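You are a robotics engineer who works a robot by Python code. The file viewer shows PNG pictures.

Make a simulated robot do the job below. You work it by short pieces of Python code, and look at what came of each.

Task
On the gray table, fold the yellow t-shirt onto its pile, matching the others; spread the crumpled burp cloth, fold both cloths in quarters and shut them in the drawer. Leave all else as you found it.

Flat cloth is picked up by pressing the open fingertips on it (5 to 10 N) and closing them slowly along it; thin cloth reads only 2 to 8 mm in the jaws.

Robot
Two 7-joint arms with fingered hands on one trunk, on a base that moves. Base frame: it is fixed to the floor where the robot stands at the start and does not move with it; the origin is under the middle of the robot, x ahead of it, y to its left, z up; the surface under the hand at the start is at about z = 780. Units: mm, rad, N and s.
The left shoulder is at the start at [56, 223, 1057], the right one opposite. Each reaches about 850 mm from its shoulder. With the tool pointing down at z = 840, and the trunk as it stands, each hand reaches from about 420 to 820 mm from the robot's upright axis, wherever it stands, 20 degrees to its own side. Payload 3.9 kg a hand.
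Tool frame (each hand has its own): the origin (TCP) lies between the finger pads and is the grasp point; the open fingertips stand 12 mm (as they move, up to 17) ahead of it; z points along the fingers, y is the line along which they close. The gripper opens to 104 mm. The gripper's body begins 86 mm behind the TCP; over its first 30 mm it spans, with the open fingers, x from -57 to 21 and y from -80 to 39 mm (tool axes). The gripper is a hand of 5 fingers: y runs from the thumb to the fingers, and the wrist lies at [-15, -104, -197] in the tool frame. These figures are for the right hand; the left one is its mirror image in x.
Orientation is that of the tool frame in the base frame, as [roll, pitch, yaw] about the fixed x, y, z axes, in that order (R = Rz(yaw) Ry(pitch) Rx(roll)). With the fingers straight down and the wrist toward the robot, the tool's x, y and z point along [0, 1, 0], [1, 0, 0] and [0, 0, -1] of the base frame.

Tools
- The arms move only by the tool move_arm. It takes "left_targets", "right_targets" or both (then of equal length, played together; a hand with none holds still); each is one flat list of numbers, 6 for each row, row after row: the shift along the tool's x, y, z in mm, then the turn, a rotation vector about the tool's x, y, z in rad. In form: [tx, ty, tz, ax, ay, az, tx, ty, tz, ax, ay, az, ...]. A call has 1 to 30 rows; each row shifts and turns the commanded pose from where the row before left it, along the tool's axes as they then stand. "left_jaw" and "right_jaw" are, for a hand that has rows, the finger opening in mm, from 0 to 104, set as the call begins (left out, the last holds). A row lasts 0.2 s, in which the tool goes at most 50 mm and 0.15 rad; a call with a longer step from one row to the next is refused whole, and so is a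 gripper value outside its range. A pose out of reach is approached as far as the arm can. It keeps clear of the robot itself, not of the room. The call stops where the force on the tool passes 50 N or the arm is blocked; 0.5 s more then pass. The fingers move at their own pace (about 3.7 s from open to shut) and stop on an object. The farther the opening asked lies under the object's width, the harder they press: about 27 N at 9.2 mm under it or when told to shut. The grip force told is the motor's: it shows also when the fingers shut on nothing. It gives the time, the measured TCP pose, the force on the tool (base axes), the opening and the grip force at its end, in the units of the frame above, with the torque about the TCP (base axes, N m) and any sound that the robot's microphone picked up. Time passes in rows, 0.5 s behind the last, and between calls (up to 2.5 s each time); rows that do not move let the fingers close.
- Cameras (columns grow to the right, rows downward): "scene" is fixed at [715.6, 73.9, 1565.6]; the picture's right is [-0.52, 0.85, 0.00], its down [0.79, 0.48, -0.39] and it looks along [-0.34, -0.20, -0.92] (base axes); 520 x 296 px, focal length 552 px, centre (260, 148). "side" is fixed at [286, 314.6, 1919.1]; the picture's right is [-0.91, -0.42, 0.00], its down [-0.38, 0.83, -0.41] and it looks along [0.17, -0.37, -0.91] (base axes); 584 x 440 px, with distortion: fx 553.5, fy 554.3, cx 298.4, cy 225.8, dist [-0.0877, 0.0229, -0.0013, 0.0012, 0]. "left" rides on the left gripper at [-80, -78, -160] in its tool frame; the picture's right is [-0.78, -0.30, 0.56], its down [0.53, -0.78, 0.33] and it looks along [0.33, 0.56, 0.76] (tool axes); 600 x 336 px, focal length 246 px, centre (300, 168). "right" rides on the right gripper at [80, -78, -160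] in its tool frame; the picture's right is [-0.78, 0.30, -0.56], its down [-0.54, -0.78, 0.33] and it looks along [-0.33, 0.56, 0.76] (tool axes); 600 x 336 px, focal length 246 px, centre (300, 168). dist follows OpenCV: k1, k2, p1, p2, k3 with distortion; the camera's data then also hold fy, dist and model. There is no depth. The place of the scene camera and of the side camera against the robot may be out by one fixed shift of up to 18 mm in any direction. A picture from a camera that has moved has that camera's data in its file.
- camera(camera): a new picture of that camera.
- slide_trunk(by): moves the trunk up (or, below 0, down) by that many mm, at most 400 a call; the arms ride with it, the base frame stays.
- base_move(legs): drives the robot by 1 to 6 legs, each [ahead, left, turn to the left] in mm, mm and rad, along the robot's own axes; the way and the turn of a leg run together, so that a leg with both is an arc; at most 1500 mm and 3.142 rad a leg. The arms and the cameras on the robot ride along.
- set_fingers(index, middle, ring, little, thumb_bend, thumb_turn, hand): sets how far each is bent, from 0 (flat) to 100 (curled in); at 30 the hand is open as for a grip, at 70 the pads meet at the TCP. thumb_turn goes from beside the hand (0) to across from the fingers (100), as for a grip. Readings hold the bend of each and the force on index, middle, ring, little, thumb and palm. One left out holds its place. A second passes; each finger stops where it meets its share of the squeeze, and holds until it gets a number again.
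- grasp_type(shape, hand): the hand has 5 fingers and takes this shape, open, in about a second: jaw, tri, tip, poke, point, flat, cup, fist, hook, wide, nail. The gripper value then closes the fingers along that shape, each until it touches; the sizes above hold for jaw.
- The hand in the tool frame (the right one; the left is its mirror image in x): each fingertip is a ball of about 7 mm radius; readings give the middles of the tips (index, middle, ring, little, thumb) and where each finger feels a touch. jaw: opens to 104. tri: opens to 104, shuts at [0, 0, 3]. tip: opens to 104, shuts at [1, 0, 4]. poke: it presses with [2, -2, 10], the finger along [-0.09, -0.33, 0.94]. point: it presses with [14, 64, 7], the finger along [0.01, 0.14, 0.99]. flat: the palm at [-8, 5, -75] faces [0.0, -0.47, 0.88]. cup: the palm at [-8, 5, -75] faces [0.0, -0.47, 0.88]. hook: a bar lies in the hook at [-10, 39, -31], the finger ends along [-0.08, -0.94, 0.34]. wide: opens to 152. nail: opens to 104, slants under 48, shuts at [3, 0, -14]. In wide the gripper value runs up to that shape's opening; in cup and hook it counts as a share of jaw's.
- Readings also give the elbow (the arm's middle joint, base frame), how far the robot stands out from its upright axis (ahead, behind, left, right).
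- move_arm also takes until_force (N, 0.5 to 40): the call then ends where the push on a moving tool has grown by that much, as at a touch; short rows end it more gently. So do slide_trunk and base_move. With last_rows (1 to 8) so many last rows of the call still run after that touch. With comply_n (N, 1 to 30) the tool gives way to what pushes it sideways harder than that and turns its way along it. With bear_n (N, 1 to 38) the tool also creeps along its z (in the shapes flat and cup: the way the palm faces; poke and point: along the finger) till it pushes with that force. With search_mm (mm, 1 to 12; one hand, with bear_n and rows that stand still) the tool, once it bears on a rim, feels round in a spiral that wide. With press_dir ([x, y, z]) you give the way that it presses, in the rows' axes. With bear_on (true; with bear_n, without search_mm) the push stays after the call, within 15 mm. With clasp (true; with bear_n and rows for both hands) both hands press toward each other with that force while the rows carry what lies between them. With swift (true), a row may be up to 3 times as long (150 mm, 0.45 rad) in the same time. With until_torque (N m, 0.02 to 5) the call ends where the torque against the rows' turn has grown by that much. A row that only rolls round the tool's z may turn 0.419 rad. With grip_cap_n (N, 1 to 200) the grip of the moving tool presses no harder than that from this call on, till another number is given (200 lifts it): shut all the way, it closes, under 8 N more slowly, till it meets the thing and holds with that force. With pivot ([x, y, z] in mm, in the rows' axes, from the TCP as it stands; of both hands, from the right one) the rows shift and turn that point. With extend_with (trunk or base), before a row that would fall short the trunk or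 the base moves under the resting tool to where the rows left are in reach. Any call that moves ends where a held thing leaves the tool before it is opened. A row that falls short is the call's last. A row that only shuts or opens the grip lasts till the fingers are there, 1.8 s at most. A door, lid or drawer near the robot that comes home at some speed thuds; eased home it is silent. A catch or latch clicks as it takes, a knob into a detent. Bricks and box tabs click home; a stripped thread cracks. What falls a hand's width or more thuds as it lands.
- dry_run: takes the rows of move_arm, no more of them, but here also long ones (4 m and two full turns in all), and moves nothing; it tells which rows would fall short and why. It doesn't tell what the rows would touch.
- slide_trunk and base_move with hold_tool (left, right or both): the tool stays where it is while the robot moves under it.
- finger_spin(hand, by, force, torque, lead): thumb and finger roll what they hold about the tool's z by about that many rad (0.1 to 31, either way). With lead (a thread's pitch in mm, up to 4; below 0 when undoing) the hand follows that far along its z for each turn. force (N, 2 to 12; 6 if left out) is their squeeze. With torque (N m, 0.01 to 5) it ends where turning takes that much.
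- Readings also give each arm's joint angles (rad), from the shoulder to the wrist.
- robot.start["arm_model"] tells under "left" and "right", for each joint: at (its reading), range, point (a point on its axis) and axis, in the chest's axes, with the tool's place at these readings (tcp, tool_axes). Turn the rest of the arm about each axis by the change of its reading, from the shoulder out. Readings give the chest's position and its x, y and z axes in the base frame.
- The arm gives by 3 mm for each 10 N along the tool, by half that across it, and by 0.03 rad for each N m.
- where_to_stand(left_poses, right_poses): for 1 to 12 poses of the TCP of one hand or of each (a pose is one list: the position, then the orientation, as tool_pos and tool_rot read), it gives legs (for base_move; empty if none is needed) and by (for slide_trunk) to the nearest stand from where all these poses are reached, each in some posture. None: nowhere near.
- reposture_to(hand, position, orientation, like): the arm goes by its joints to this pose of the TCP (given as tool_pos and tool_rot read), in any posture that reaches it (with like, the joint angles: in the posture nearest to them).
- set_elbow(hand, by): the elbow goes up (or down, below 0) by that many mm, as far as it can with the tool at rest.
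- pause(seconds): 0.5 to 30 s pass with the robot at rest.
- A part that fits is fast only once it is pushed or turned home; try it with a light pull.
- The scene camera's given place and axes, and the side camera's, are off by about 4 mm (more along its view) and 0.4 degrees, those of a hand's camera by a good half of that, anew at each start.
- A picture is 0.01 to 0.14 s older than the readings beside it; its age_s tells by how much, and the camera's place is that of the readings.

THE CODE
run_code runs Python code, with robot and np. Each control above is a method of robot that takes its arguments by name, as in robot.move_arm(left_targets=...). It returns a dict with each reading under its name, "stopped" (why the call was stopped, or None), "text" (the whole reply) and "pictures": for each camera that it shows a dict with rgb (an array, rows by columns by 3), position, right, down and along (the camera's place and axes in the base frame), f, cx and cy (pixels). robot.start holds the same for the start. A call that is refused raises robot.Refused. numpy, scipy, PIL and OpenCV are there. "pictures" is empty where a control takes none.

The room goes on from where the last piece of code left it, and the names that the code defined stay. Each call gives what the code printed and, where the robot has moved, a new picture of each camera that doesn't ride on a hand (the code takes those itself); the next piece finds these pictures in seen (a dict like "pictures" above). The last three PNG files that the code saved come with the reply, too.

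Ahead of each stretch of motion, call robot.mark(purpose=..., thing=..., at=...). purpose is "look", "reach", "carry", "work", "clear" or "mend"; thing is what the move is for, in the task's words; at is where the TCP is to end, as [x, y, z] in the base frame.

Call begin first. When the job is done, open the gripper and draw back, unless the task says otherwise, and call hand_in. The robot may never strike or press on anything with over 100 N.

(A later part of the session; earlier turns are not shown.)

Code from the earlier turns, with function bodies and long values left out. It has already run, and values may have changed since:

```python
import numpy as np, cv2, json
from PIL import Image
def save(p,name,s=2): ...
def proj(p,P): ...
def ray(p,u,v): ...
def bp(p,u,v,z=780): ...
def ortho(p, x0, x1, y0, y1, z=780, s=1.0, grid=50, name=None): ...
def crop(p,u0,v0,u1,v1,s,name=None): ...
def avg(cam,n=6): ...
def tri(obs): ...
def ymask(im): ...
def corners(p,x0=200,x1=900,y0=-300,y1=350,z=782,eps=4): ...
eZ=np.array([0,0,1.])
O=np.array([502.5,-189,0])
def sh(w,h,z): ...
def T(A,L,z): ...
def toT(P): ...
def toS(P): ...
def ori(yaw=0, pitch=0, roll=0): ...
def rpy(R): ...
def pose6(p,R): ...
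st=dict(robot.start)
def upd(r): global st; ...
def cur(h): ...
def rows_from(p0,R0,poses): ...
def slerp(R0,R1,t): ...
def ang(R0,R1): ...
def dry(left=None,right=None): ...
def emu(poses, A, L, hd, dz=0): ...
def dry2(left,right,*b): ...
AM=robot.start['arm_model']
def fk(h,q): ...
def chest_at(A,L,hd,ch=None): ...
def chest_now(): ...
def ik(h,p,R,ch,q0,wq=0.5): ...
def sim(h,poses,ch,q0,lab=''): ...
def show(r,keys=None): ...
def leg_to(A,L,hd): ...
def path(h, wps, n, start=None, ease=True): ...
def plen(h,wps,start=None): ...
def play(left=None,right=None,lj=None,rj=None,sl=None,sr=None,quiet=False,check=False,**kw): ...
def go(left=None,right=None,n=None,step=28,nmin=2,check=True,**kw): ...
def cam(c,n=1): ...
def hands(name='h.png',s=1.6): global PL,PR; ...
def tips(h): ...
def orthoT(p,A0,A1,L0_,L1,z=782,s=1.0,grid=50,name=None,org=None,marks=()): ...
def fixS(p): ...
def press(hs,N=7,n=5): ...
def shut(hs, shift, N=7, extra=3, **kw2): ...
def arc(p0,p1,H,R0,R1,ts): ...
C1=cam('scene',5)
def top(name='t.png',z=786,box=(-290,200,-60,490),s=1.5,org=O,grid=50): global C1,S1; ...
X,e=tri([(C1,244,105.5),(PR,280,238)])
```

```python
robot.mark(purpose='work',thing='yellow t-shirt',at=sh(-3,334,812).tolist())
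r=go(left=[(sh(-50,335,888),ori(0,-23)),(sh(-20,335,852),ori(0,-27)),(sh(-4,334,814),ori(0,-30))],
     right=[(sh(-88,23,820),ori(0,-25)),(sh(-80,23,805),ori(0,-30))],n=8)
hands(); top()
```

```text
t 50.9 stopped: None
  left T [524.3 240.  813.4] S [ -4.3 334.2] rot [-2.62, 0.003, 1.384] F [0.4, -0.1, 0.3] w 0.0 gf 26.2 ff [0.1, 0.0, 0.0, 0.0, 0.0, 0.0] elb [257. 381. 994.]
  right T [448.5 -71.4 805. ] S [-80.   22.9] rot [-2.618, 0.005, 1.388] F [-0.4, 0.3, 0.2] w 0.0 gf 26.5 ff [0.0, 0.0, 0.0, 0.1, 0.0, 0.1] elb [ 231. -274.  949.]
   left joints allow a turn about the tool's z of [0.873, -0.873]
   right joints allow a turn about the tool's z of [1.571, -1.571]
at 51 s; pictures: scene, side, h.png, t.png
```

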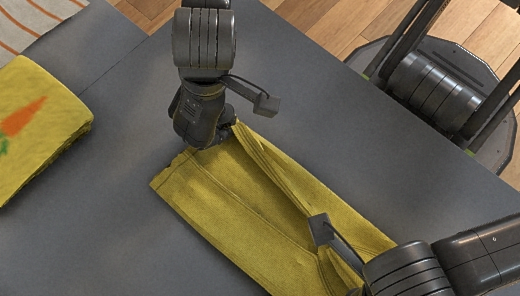

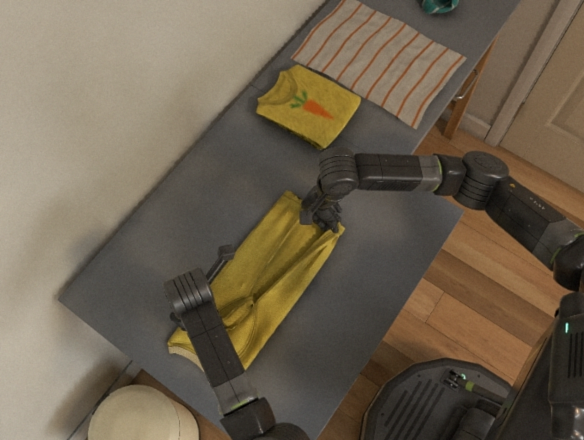

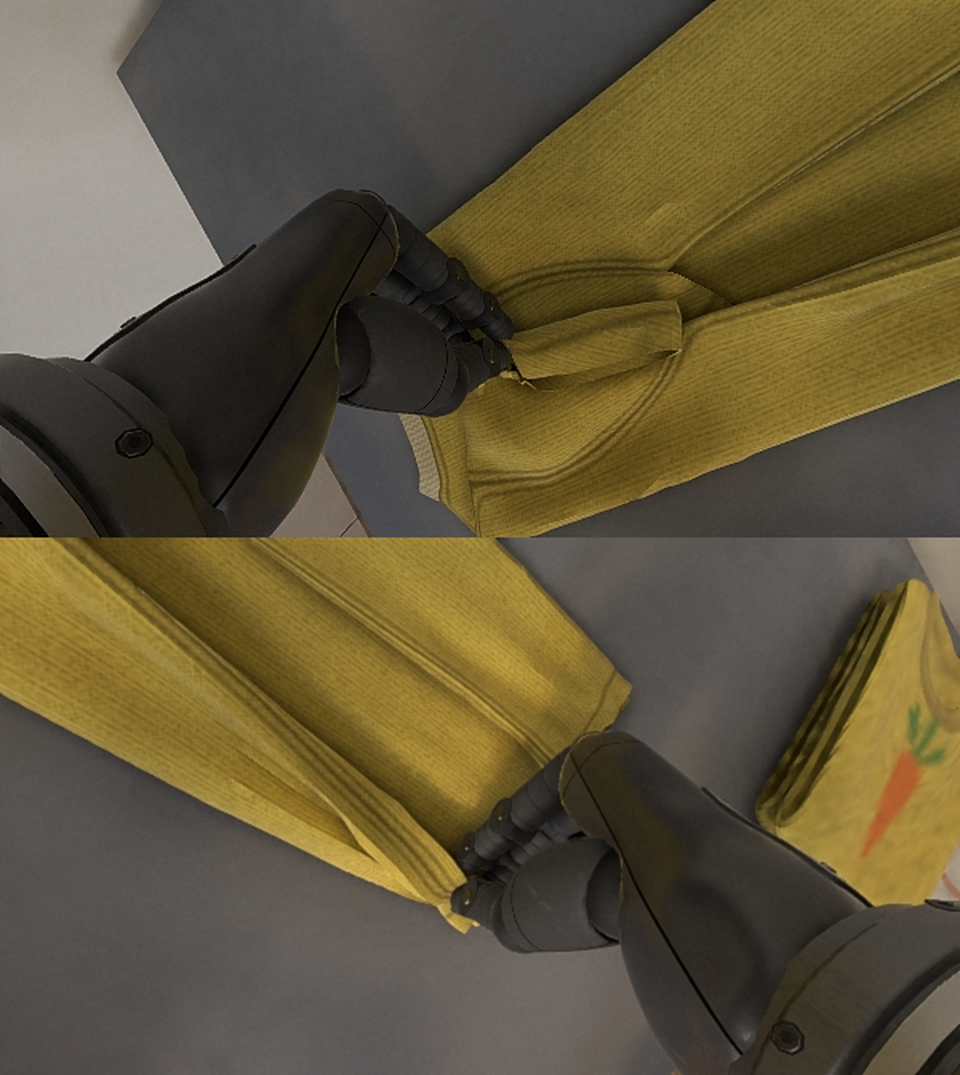

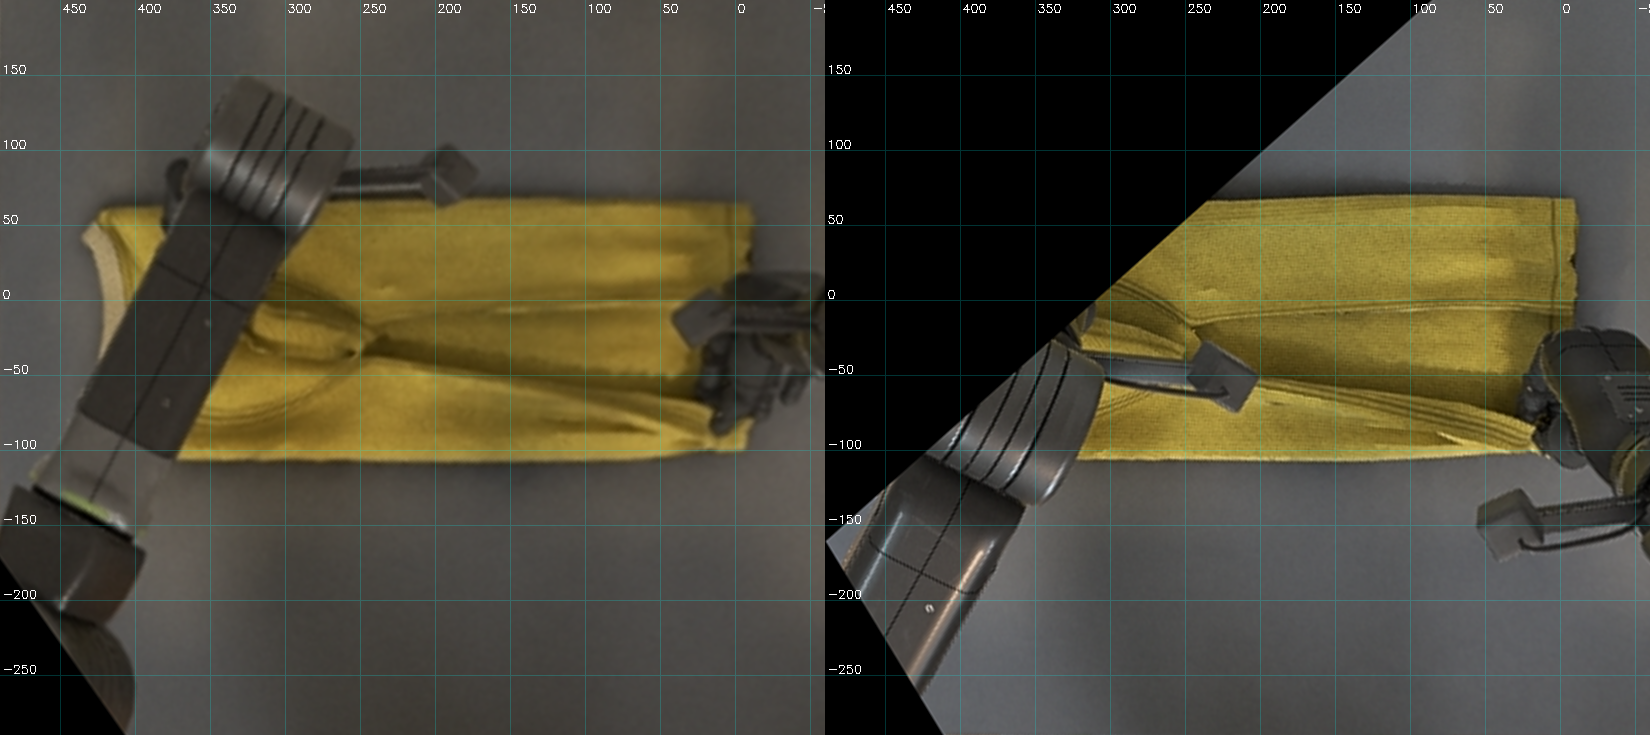

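```python
robot.mark(purpose='clear',thing='yellow t-shirt',at=sh(80,334,860).tolist())
r=go(left=[(sh(10,334,818),ori(0,-12))],right=[(sh(-66,23,809),ori(0,-12))],n=6,lj=34,rj=34,quiet=True)
hands('h0.png')
r=go(left=[(sh(18,334,819),ori(0,8)),(sh(50,334,817),ori(0,12)),(sh(70,334,817),ori(0,12)),(sh(80,340,860),ori(0,5))],
     right=[(sh(-60,23,811),ori(0,8)),(sh(-25,23,810),ori(0,12)),(sh(-5,23,810),ori(0,12)),(sh(0,30,855),ori(0,5))],n=11)
hands(); top()
```

```text
t 55.4 stopped: None
  left T [608.7 246.2 859.1] S [ 80.2 340.4] rot [3.058, 0.007, 1.389] F [-0.1, -0.1, -0.2] w 34.1 gf 0.0 ff [0.2, 0.0, 0.0, 0.1, 0.0, 0.1] elb [239. 427. 986.]
  right T [528.5 -63.8 855. ] S [-0.1 30.5] rot [3.058, 0.003, 1.387] F [0.0, 0.1, -0.5] w 34.6 gf 0.2 ff [0.0, 0.1, 0.0, 0.0, 0.1, 0.1] elb [ 219. -297.  948.]
   left joints allow a turn about the tool's z of [1.222, -1.222]
   right joints allow a turn about the tool's z of [2.094, -2.094]
at 55 s; pictures: scene, side, h0.png, h.png, t.png
```

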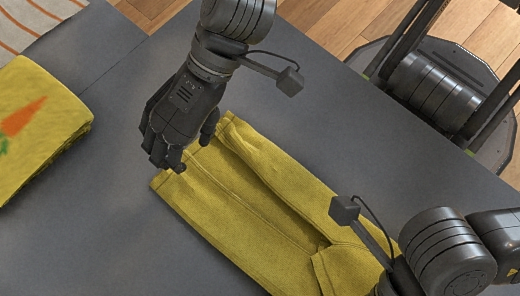

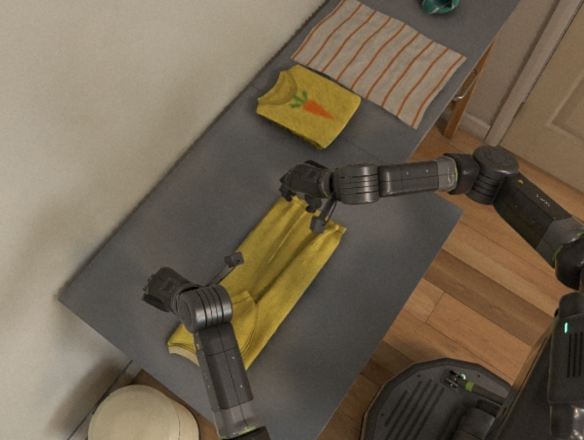

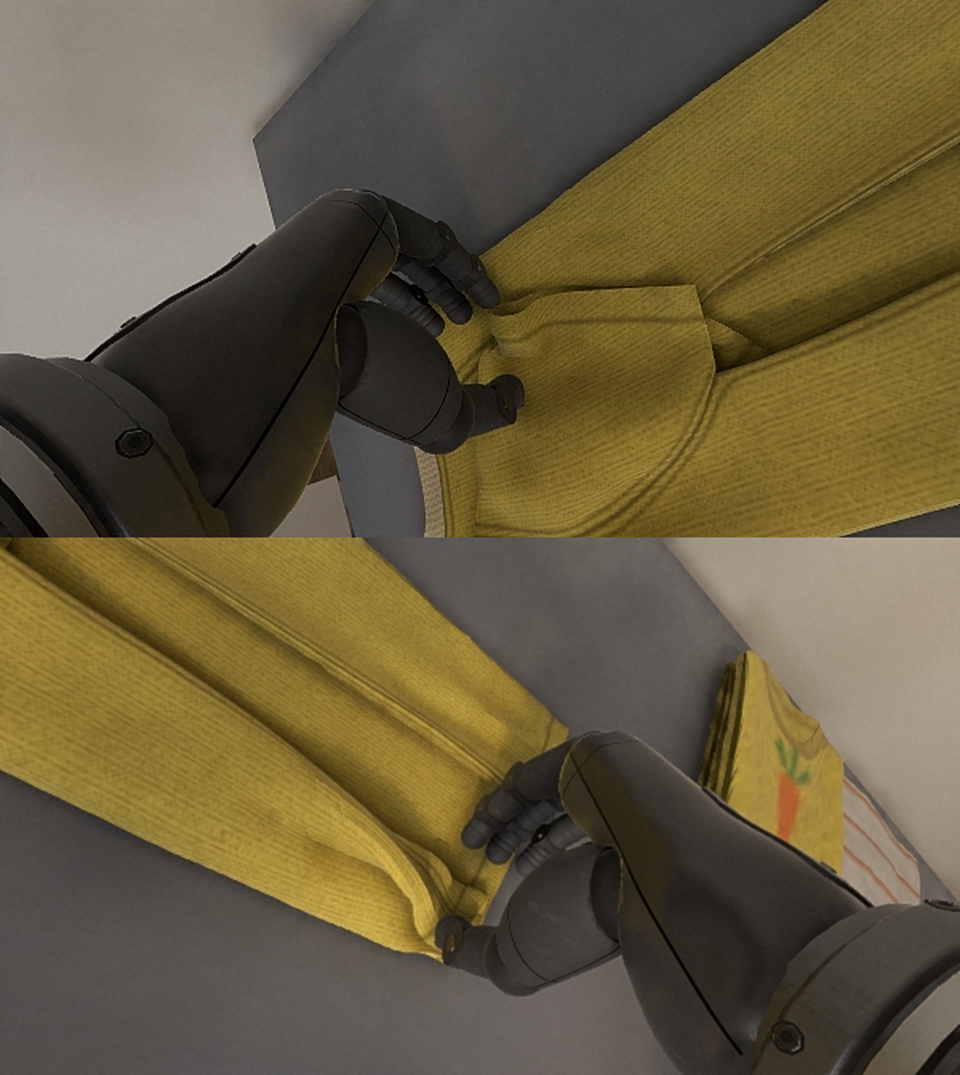

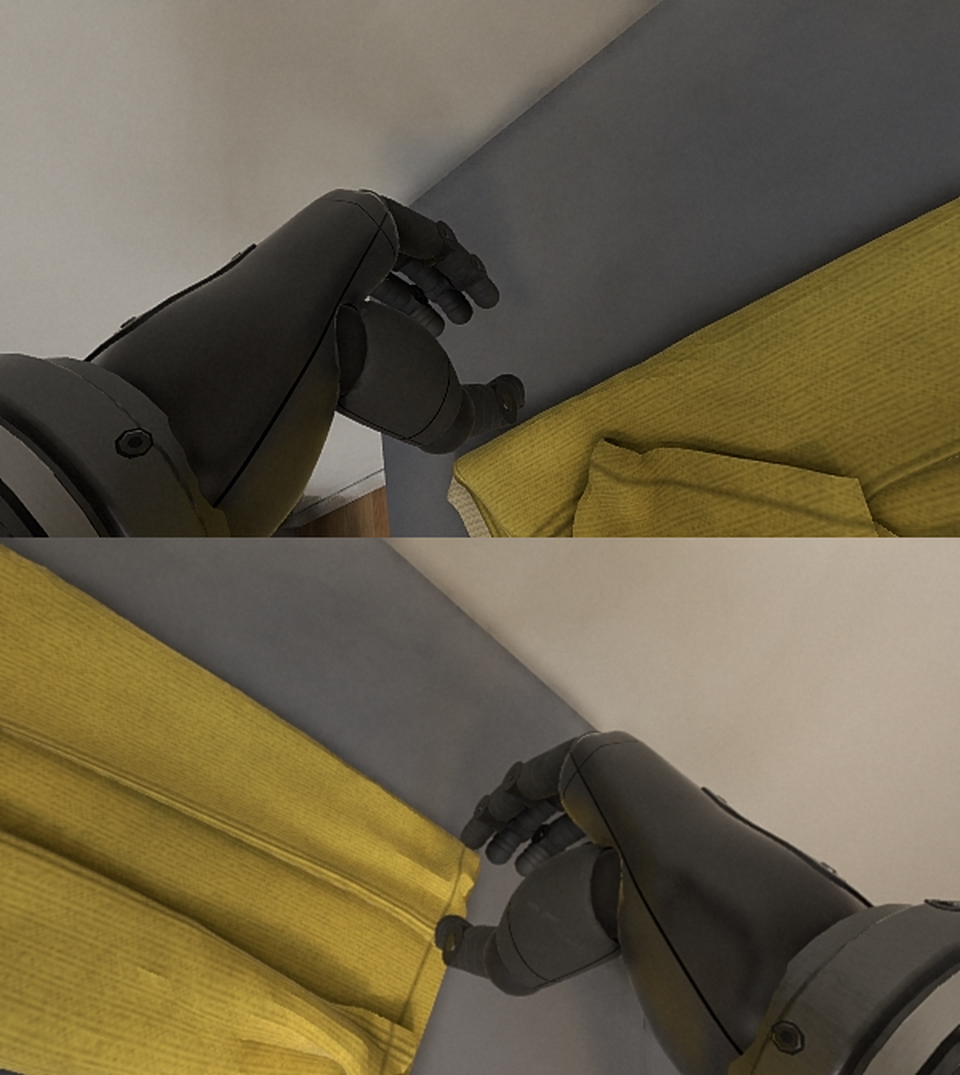

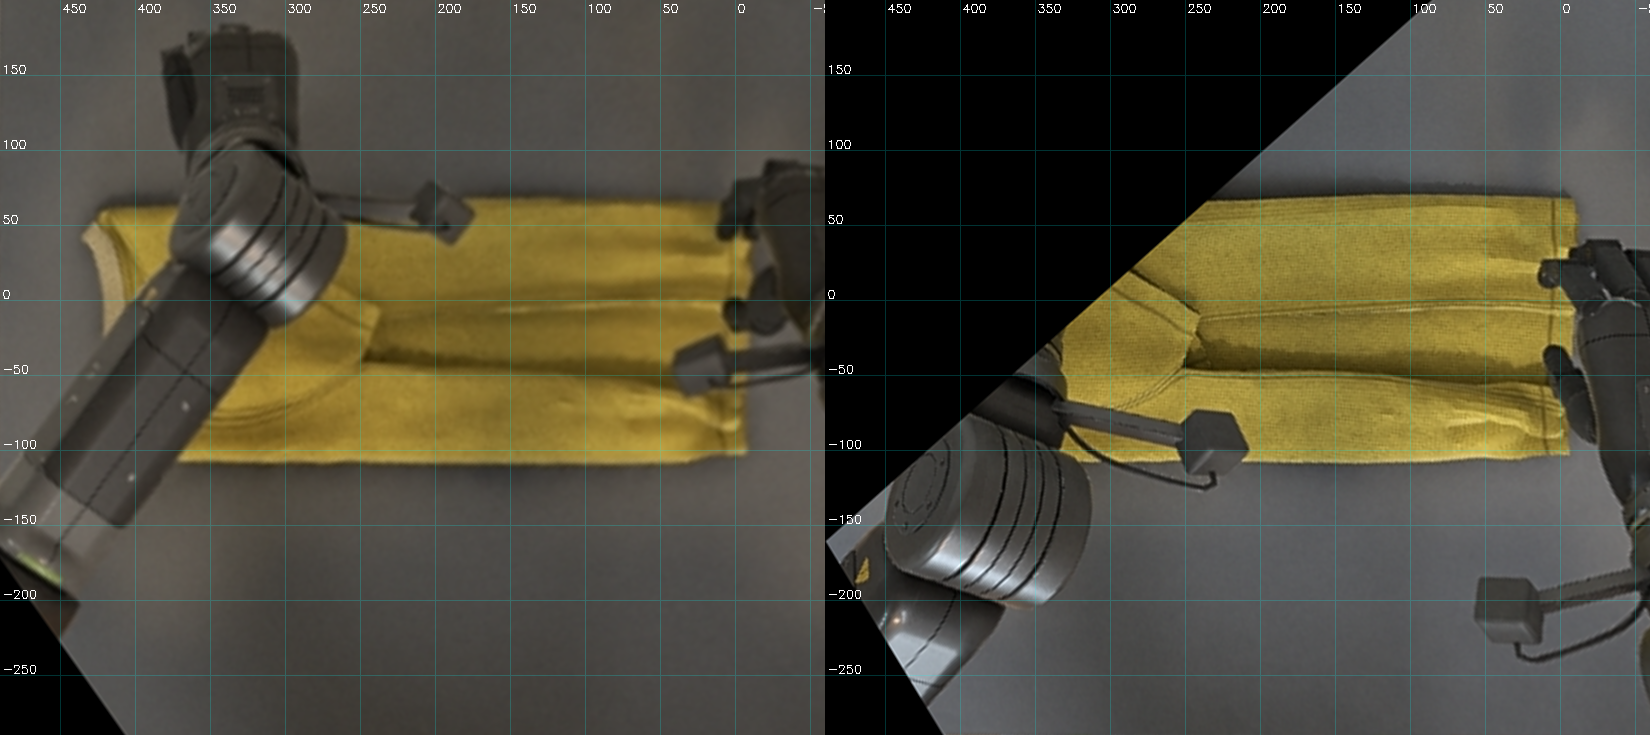

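```python
def score(h,poses,ch,q0):
    q=np.array(q0); worst=0; rg=np.array(AM[h]['range']); marg=9; P=[]
    for p,R in poses:
        q,e,a,pts=ik(h,p,R,ch,q); worst=max(worst,e+200*a); P.append(pts)
        m=np.minimum(q-rg[:,0],rg[:,1]-q); m[3]=min(m[3],q[3]-.35); marg=min(marg,m.min())
    return worst,marg,P,q
qL=st['left_joint angles'];qR=st['right_joint angles']
def crossposes(wl,wr):
    cl=[(sh(wl,380,830),ori(-90)),(sh(wl,380,796),ori(-90)),(sh(wl,220,930),ori(-90,-15)),(sh(wl,60,815),ori(-90,-28)),(sh(wl,-20,820),ori(-90,10))]
    cr=[(sh(wr,380,830),ori(90)),(sh(wr,380,796),ori(90)),(sh(wr,220,930),ori(90,15)),(sh(wr,60,815),ori(90,28)),(sh(wr,-20,820),ori(90,-10))]
    return cl,cr
for wl,wr in((42,-82),(-82,42)):
    cl,cr=crossposes(wl,wr); res=[]
    for A in(-20,25):
        for L in(0,50,100):
            for hd in(0,-10,-20):
                ch=chest_at(A,L,hd); a=score('left',cl,ch,qL); b=score('right',cr,ch,qR)
                res.append((round(max(a[0],b[0])),round(a[1],2),round(b[1],2),A,L,hd))
    res.sort(key=lambda x:(x[0]>2,-min(x[1],x[2]) if x[0]<=2 else x[0])); print(wl,wr,res[:6])
```

```text
42 -82 [(0, np.float64(0.25), np.float64(0.24), 25, 50, 0), (0, np.float64(0.37), np.float64(0.18), 25, 100, -10), (0, np.float64(0.2), np.float64(0.12), -20, 100, -10), (0, np.float64(0.33), np.float64(0.08), 25, 0, 0), (0, np.float64(0.28), np.float64(0.03), -20, 0, 0), (0, np.float64(0.34), np.float64(0.03), 25, 50, -10)]
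-82 42 [(0, np.float64(0.27), np.float64(0.22), 25, 100, 0), (0, np.float64(0.39), np.float64(0.03), 25, 50, 0), (2, np.float64(0.23), np.float64(-0.08), -20, 100, 0), (21, np.float64(0.39), np.float64(0.03), 25, 100, -10), (32, np.float64(0.38), np.float64(0.03), -20, 50, 0), (38, np.float64(0.36), np.float64(0.03), 25, 0, 0)]
at 55 s; pictures: none, as the robot has not moved
```

```python
robot.mark(purpose='reach',thing='yellow t-shirt',at=sh(40,378,825).tolist())
r=robot.base_move(legs=[leg_to(20,68,-2)],hold_tool='both'); show(r)
r=go(left=[(sh(55,375,855),ori(-65)),(sh(40,378,828),ori(-90))],right=[(sh(-50,200,870),ori(55)),(sh(-78,350,850),ori(88)),(sh(-80,372,828),ori(90))],lj=38,rj=38,step=32)
hands()
a=orthoT(PL,-140,100,280,470,s=3,grid=20,org=O,z=790,marks=list(tips('left'))+list(tips('right'))); b=orthoT(PR,-140,100,280,470,s=3,grid=20,org=O,z=790,marks=list(tips('left'))+list(tips('right')))
Image.fromarray(np.hstack([a,b])).save('a.png')
```

```text
t 58.7 stopped: None
  left T [609.1 246.3 859.8] S [ 80.6 340.6] rot [3.054, -0.002, 1.386] F [0.3, -0.2, 0.0] w 34.1 gf 0.1 ff [0.0, 0.0, 0.0, 0.0, 0.0, 0.0] elb [320. 502. 969.]
  right T [528.3 -64.6 855.2] S [-0.2 29.7] rot [3.054, -0.005, 1.383] F [-0.3, 0.0, 0.2] w 34.6 gf 0.0 ff [0.0, 0.0, 0.0, 0.0, 0.0, 0.0] elb [ 305. -343.  933.]
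Traceback (most recent call last):
  File "code30", line 4, in <module>
    r=go(left=[(sh(55,375,855),ori(-65)),(sh(40,378,828),ori(-90))],right=[(sh(-50,200,870),ori(55)),(sh(-78,350,850),ori(88)),(sh(-80,372,828),ori(90))],lj=38,rj=38,step=32)
  File "code10", line 30, in go
    return play(path('left',left,n) if left else None,path('right',right,n) if right else None,check=check,**kw)
  File "code10", line 24, in play
    r=robot.move_arm(**kw)
Refused: row 9 steps farther than a row can; nothing moved
at 59 s; pictures: scene, side
```

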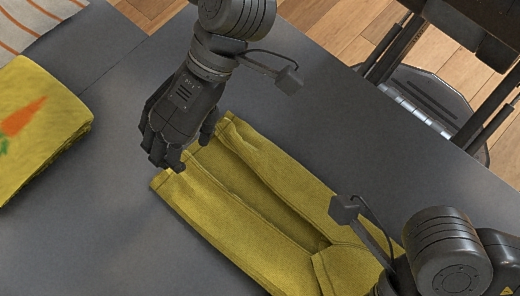

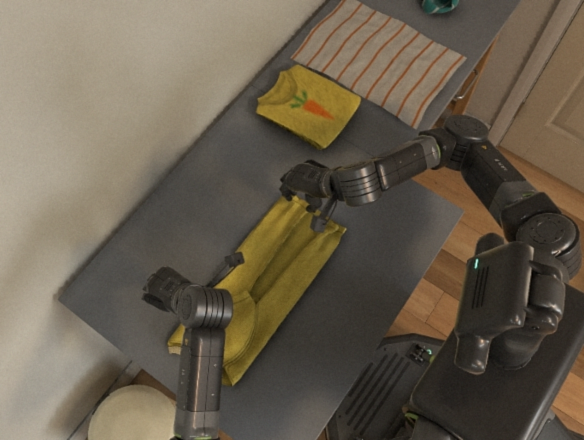

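```python
r=go(left=[(sh(55,375,855),ori(-65)),(sh(40,378,828),ori(-90))],right=[(sh(-50,200,870),ori(55)),(sh(-78,350,850),ori(88)),(sh(-80,372,828),ori(90))],lj=38,rj=38,step=29)
hands()
def both(box,z=790,s=3,org=O,grid=20,name='a.png'):
    mk=list(tips('left'))+list(tips('right'))
    Image.fromarray(np.hstack([orthoT(p,*box,s=s,grid=grid,org=org,z=z,marks=mk) for p in(PL,PR)])).save(name)
both((-140,100,280,470))
```

```text
t 63.7 stopped: None
  left T [569.4 283.3 827.5] S [ 40.9 377.6] rot [3.136, 0.002, -0.18] F [0.1, 0.0, 0.2] w 37.2 gf 0.0 ff [0.0, 0.0, 0.0, 0.0, 0.0, 0.0] elb [312. 511. 970.]
  right T [449.1 278.4 827.3] S [-79.4 372.7] rot [-3.14, 0.004, 2.957] F [-0.4, 0.1, 0.1] w 37.7 gf 0.1 ff [0.0, 0.1, 0.0, 0.0, 0.0, 0.1] elb [ 386. -118.  982.]
   left joints allow a turn about the tool's z of [1.92, -1.745]
   right joints allow a turn about the tool's z of [1.745, -0.873]
at 64 s; pictures: scene, side, h.png, a.png
```

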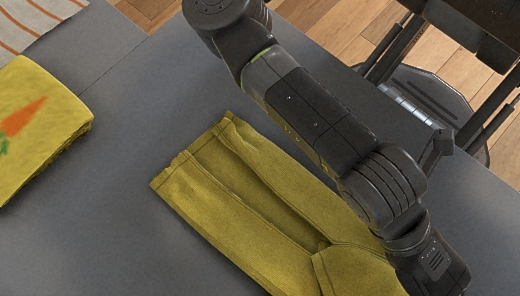

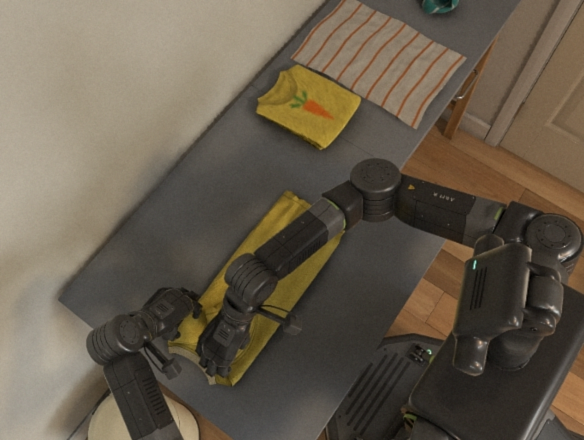

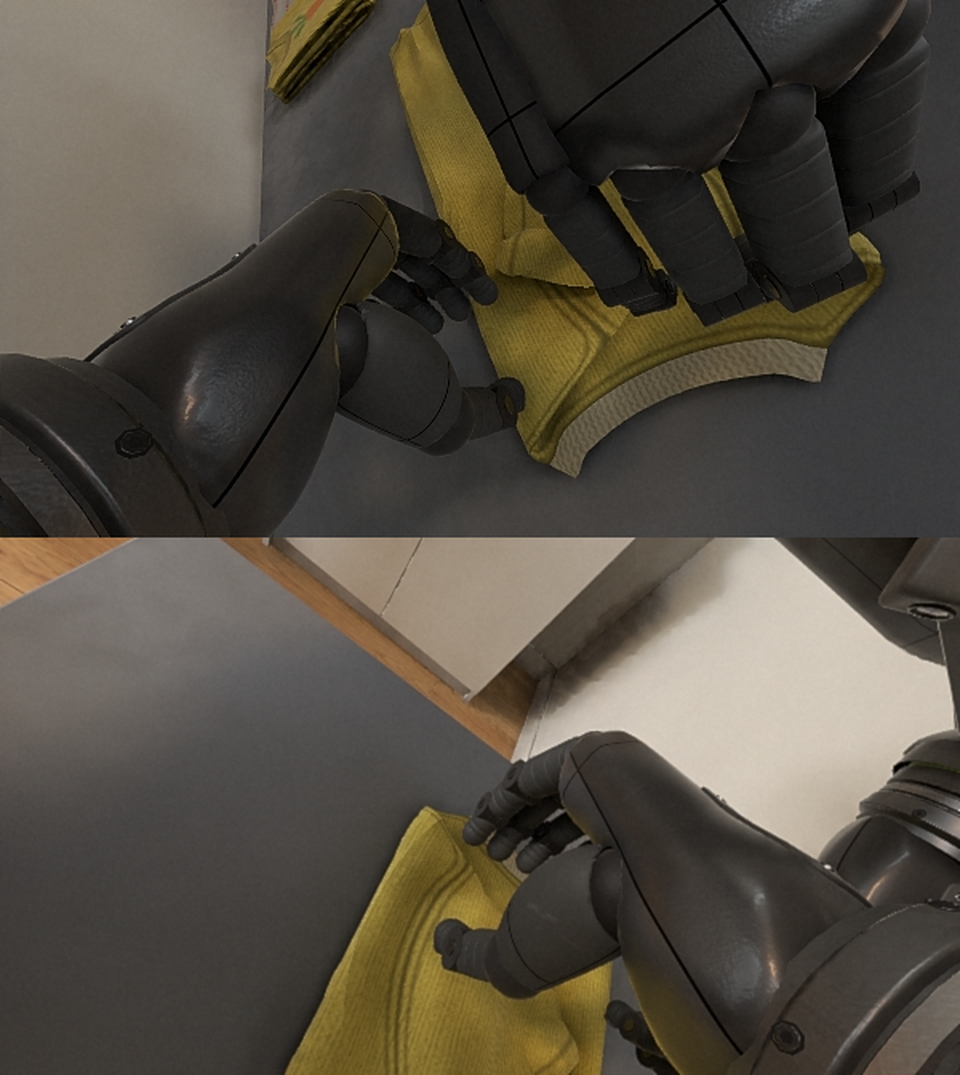

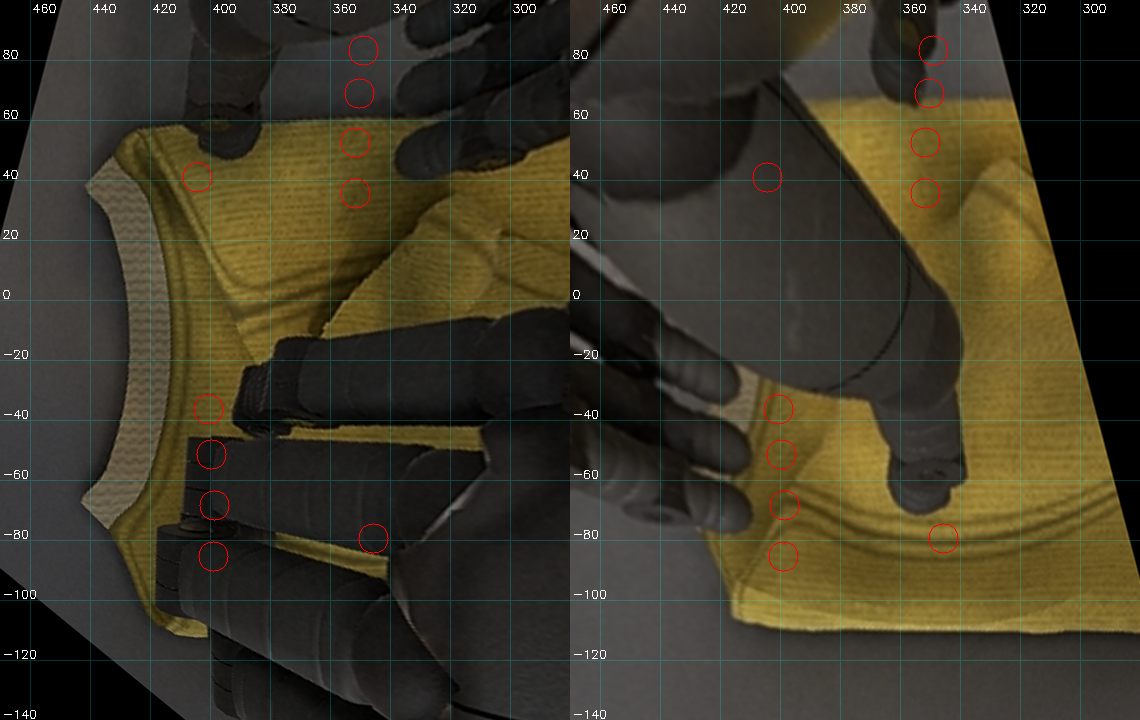

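```python
r=go(left=[(sh(37,387,799),ori(-90))],right=[(sh(-84,383,799),ori(90))],n=3,quiet=True)
r=press(['left','right'],n=4,N=8)
r=shut(['left','right'],{'left':15,'right':-15},N=8)
def farc(p0,p1,H,R0,R1,ts,pw=0.85):
    return [(p0+(p1-p0)*t+eZ*H*max(np.sin(np.pi*t),0)**pw,slerp(R0,R1,t)) for t in ts]
aL0,aR0=cur('left')[0],cur('right')[0]
aL1,aR1=sh(39,50,818),sh(-82,46,818)
robot.mark(purpose='work',thing='yellow t-shirt',at=aL1.tolist())
ts=[.01,.04,.08,.13,.18,.24,.30,.35]
r=play(farc(aL0,aL1,138,ori(-90),ori(-90,-28),ts),farc(aR0,aR1,138,ori(90),ori(90,28),ts),check=True)
hands()
```

```text
t 66.7 stopped: None
  left T [565.6 292.2 794.6] S [ 37.1 386.4] rot [3.133, -0.009, -0.181] F [-0.4, -0.1, 7.4] w 38.0 gf 0.1 ff [0.1, 0.0, 0.0, 0.0, 0.0, 0.0] elb [301. 516. 957.]
  right T [444.4 288.4 794.2] S [-84.1 382.7] rot [3.142, -0.002, 2.957] F [-0.5, -0.5, 9.4] w 38.5 gf 0.1 ff [0.1, 0.1, 0.0, 0.0, 0.0, 0.0] elb [ 387. -111.  990.]
   left_mean force [-0.22, -0.1, 4.51]
   right_mean force [-0.19, -0.24, 5.29]
   left joints allow a turn about the tool's z of [2.094, -1.745]
   right joints allow a turn about the tool's z of [1.745, -0.873]
t 69.3 stopped: None
  left T [566.  277.8 795.4] S [ 37.4 372.1] rot [3.138, -0.005, -0.188] F [0.0, 0.4, 9.7] w 0.0 gf 26.8 ff [0.0, 0.0, 0.0, 0.0, 0.0, 0.0] elb [307. 510. 956.]
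  right T [445.1 274.1 795.2] S [-83.4 368.4] rot [3.138, 0.0, 2.958] F [2.1, -0.3, 7.1] w 0.0 gf 26.8 ff [0.1, 0.0, 0.1, 0.0, 0.0, 0.0] elb [ 389. -127.  989.]
   left_mean force [-0.43, -0.19, 8.6]
   right_mean force [0.69, 0.18, 7.15]
   left joints allow a turn about the tool's z of [2.094, -1.745]
   right joints allow a turn about the tool's z of [1.745, -0.873]
t 71.6 stopped: None
  left T [566.7 164.6 922.8] S [ 38.2 258.9] rot [-2.96, 0.003, -0.179] F [-0.8, -0.2, 0.0] w 0.0 gf 26.0 ff [0.0, 0.0, 0.0, 0.1, 0.1, 0.0] elb [ 379.  427. 1023.]
  right T [446.4 160.6 923.9] S [-82.1 254.9] rot [2.976, -0.003, 2.961] F [1.3, -0.2, -0.5] w 0.0 gf 27.0 ff [0.1, 0.1, 0.1, 0.0, 0.0, 0.0] elb [ 377. -257. 1023.]
   left joints allow a turn about the tool's z of [1.222, -1.745]
   right joints allow a turn about the tool's z of [3.142, -1.571]
at 72 s; pictures: scene, side, h.png
```

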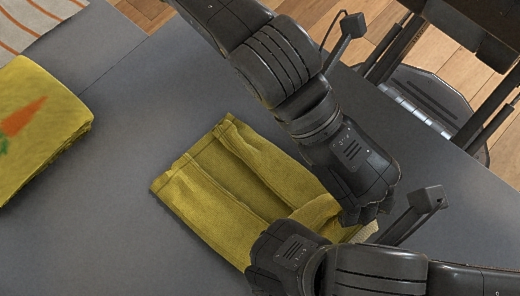

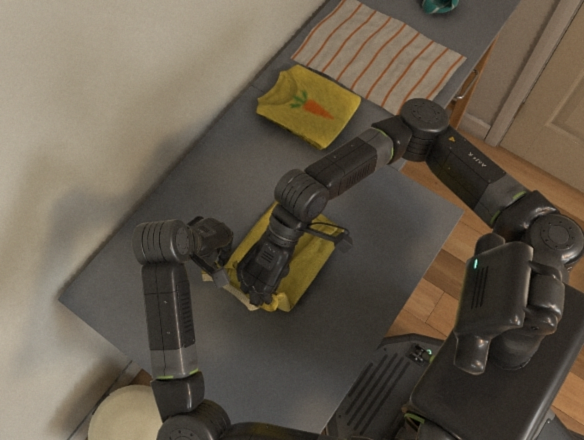

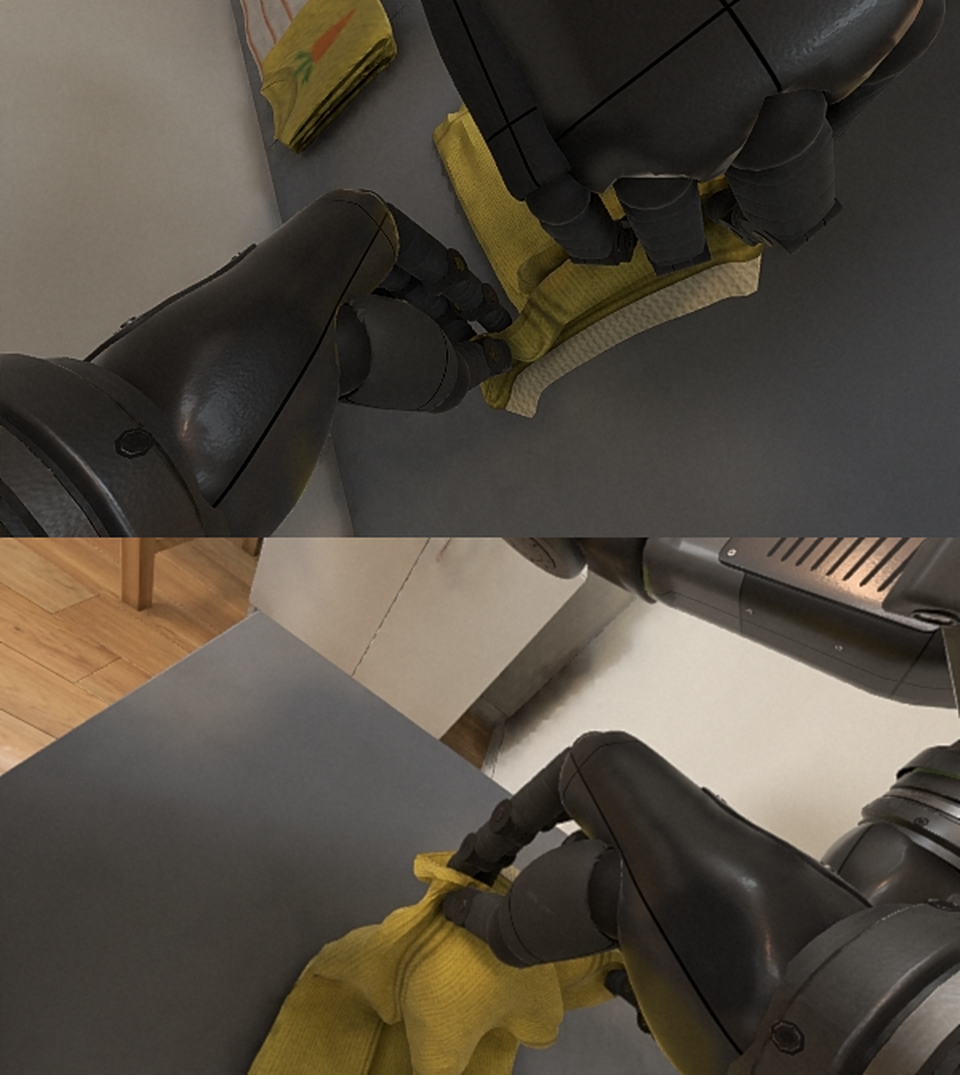

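```python
ts=[.39,.45,.52,.59,.66,.73,.80,.86,.91,.95,.98,1.0]
aL1,aR1=sh(38,50,822),sh(-81,46,822)
r=play(farc(aL0,aL1,138,ori(-90),ori(-90,-28),ts),farc(aR0,aR1,138,ori(90),ori(90,28),ts),check=True)
hands(); top(box=(-200,150,-100,300),s=2,z=795)
```

```text
t 75.5 stopped: None
  left T [566.  -45.1 822.6] S [37.5 49.2] rot [-2.656, 0.0, -0.182] F [-0.8, -0.3, 0.5] w 0.0 gf 26.9 ff [0.0, 0.0, 0.0, 0.0, 0.0, 0.0] elb [ 396.  200. 1042.]
  right T [446.2 -47.4 821.4] S [-82.3  46.9] rot [2.653, -0.005, 2.957] F [1.3, 0.2, 1.1] w 0.0 gf 27.3 ff [0.0, 0.0, 0.0, 0.0, 0.1, 0.0] elb [ 220. -415.  932.]
   left joints allow a turn about the tool's z of [0.175, -1.745]
   right joints allow a turn about the tool's z of [0.698, -1.571]
at 76 s; pictures: scene, side, h.png, t.png
```

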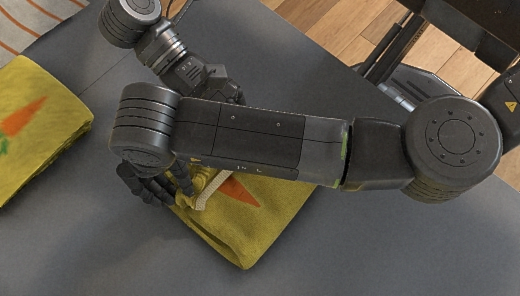

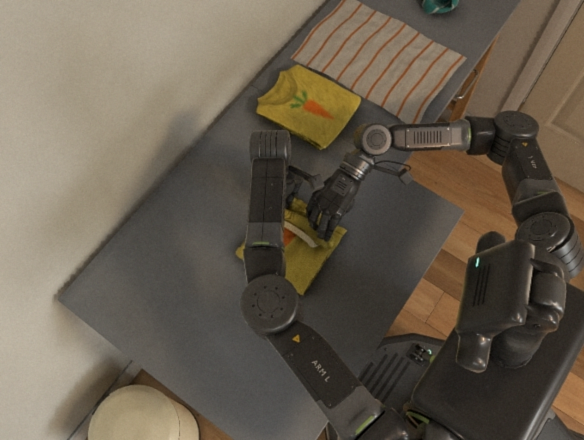

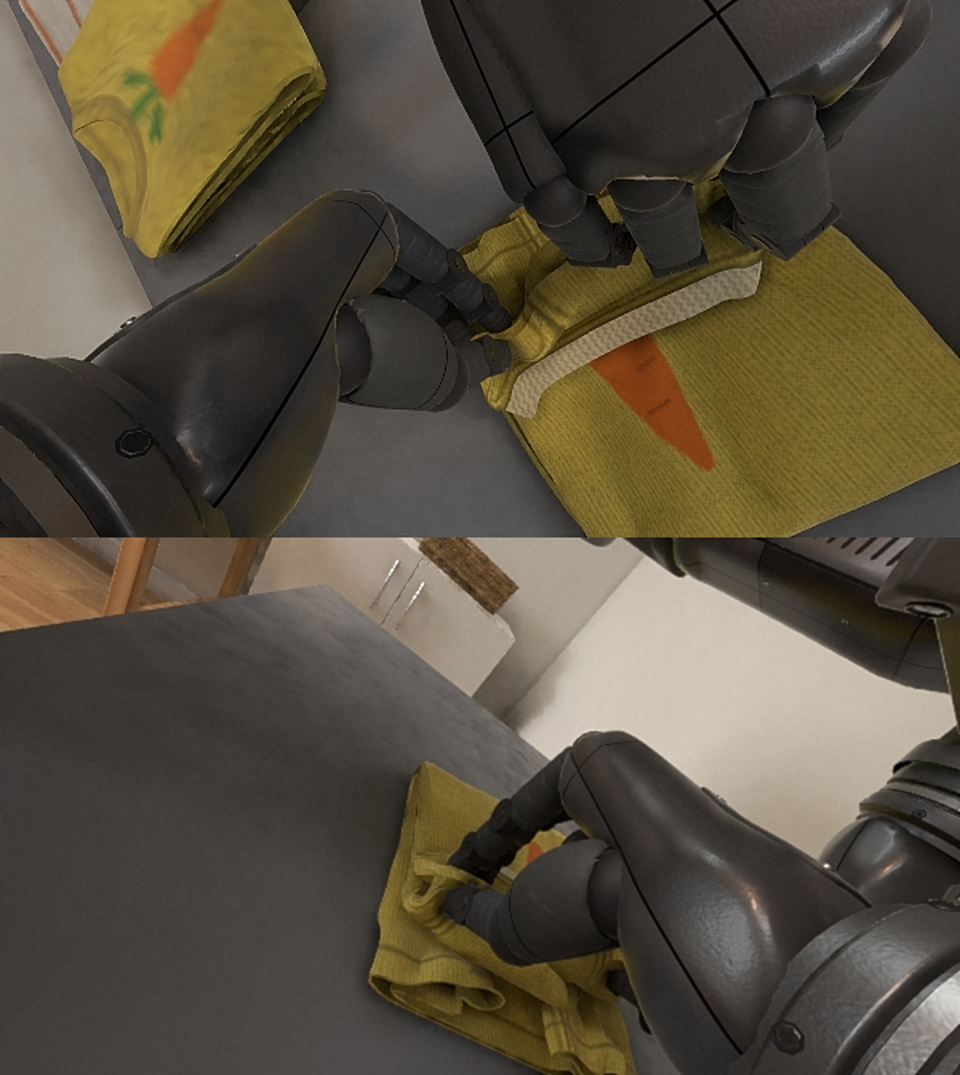

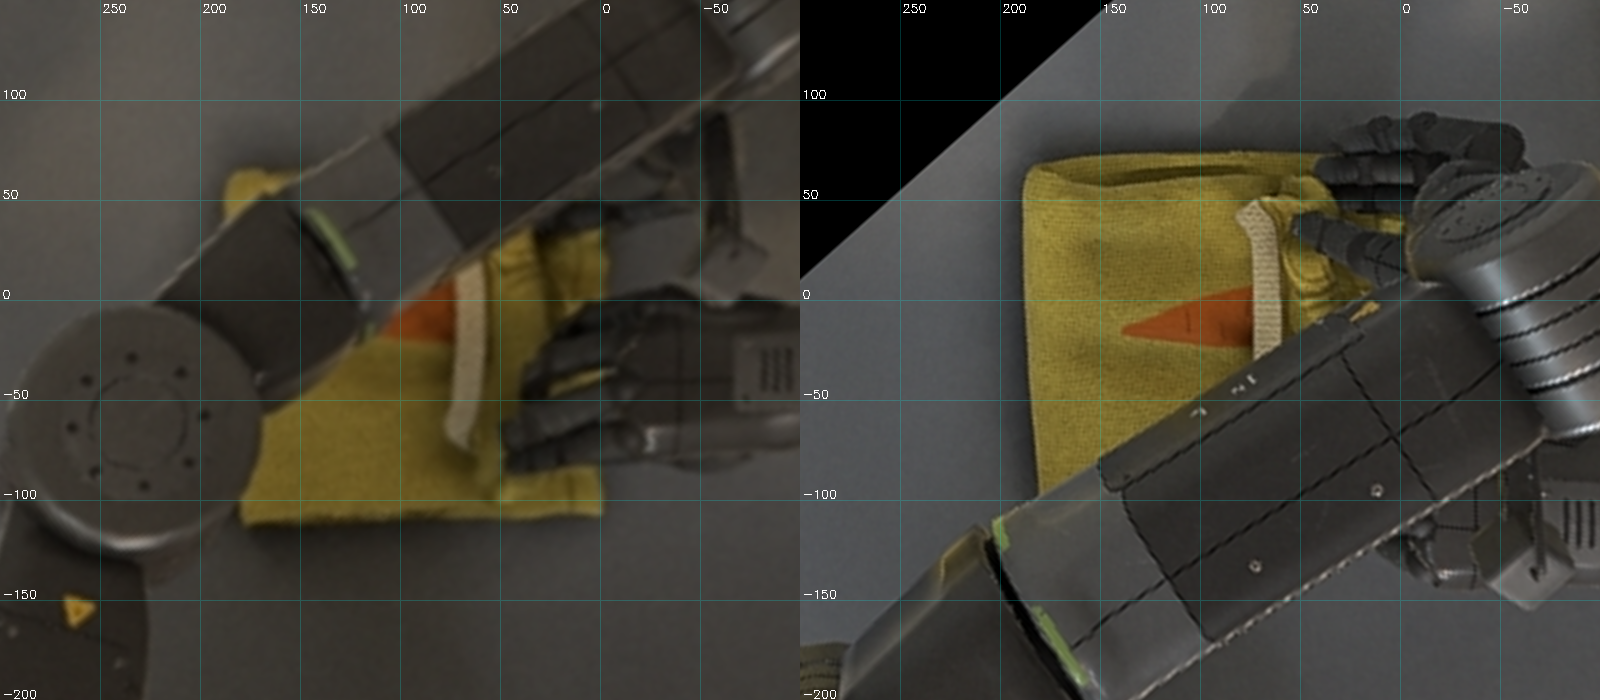

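```python
robot.mark(purpose='work',thing='yellow t-shirt',at=sh(40,74,822).tolist())
r=go(left=[(sh(40,66,838),ori(-90,-28)),(sh(41,76,824),ori(-90,-28))],right=[(sh(-80,70,840),ori(90,28)),(sh(-80,84,824),ori(90,28))],n=5)
hands(); top(box=(-200,150,-100,300),s=2,z=795)
```

```text
t 77.7 stopped: None
  left T [569.6 -17.9 824.3] S [41.1 76.4] rot [-2.656, 0.0, -0.182] F [-0.9, 0.0, 0.7] w 0.0 gf 27.2 ff [0.1, 0.0, 0.0, 0.0, 0.0, 0.1] elb [ 404.  229. 1040.]
  right T [448.8 -10.  823.9] S [-79.7  84.3] rot [2.648, 0.003, 2.957] F [1.7, -0.8, 1.0] w 0.0 gf 26.7 ff [0.0, 0.1, 0.0, 0.0, 0.0, 0.0] elb [ 239. -398.  923.]
   left joints allow a turn about the tool's z of [0.349, -1.571]
   right joints allow a turn about the tool's z of [0.524, -1.396]
at 78 s; pictures: scene, side, h.png, t.png
```

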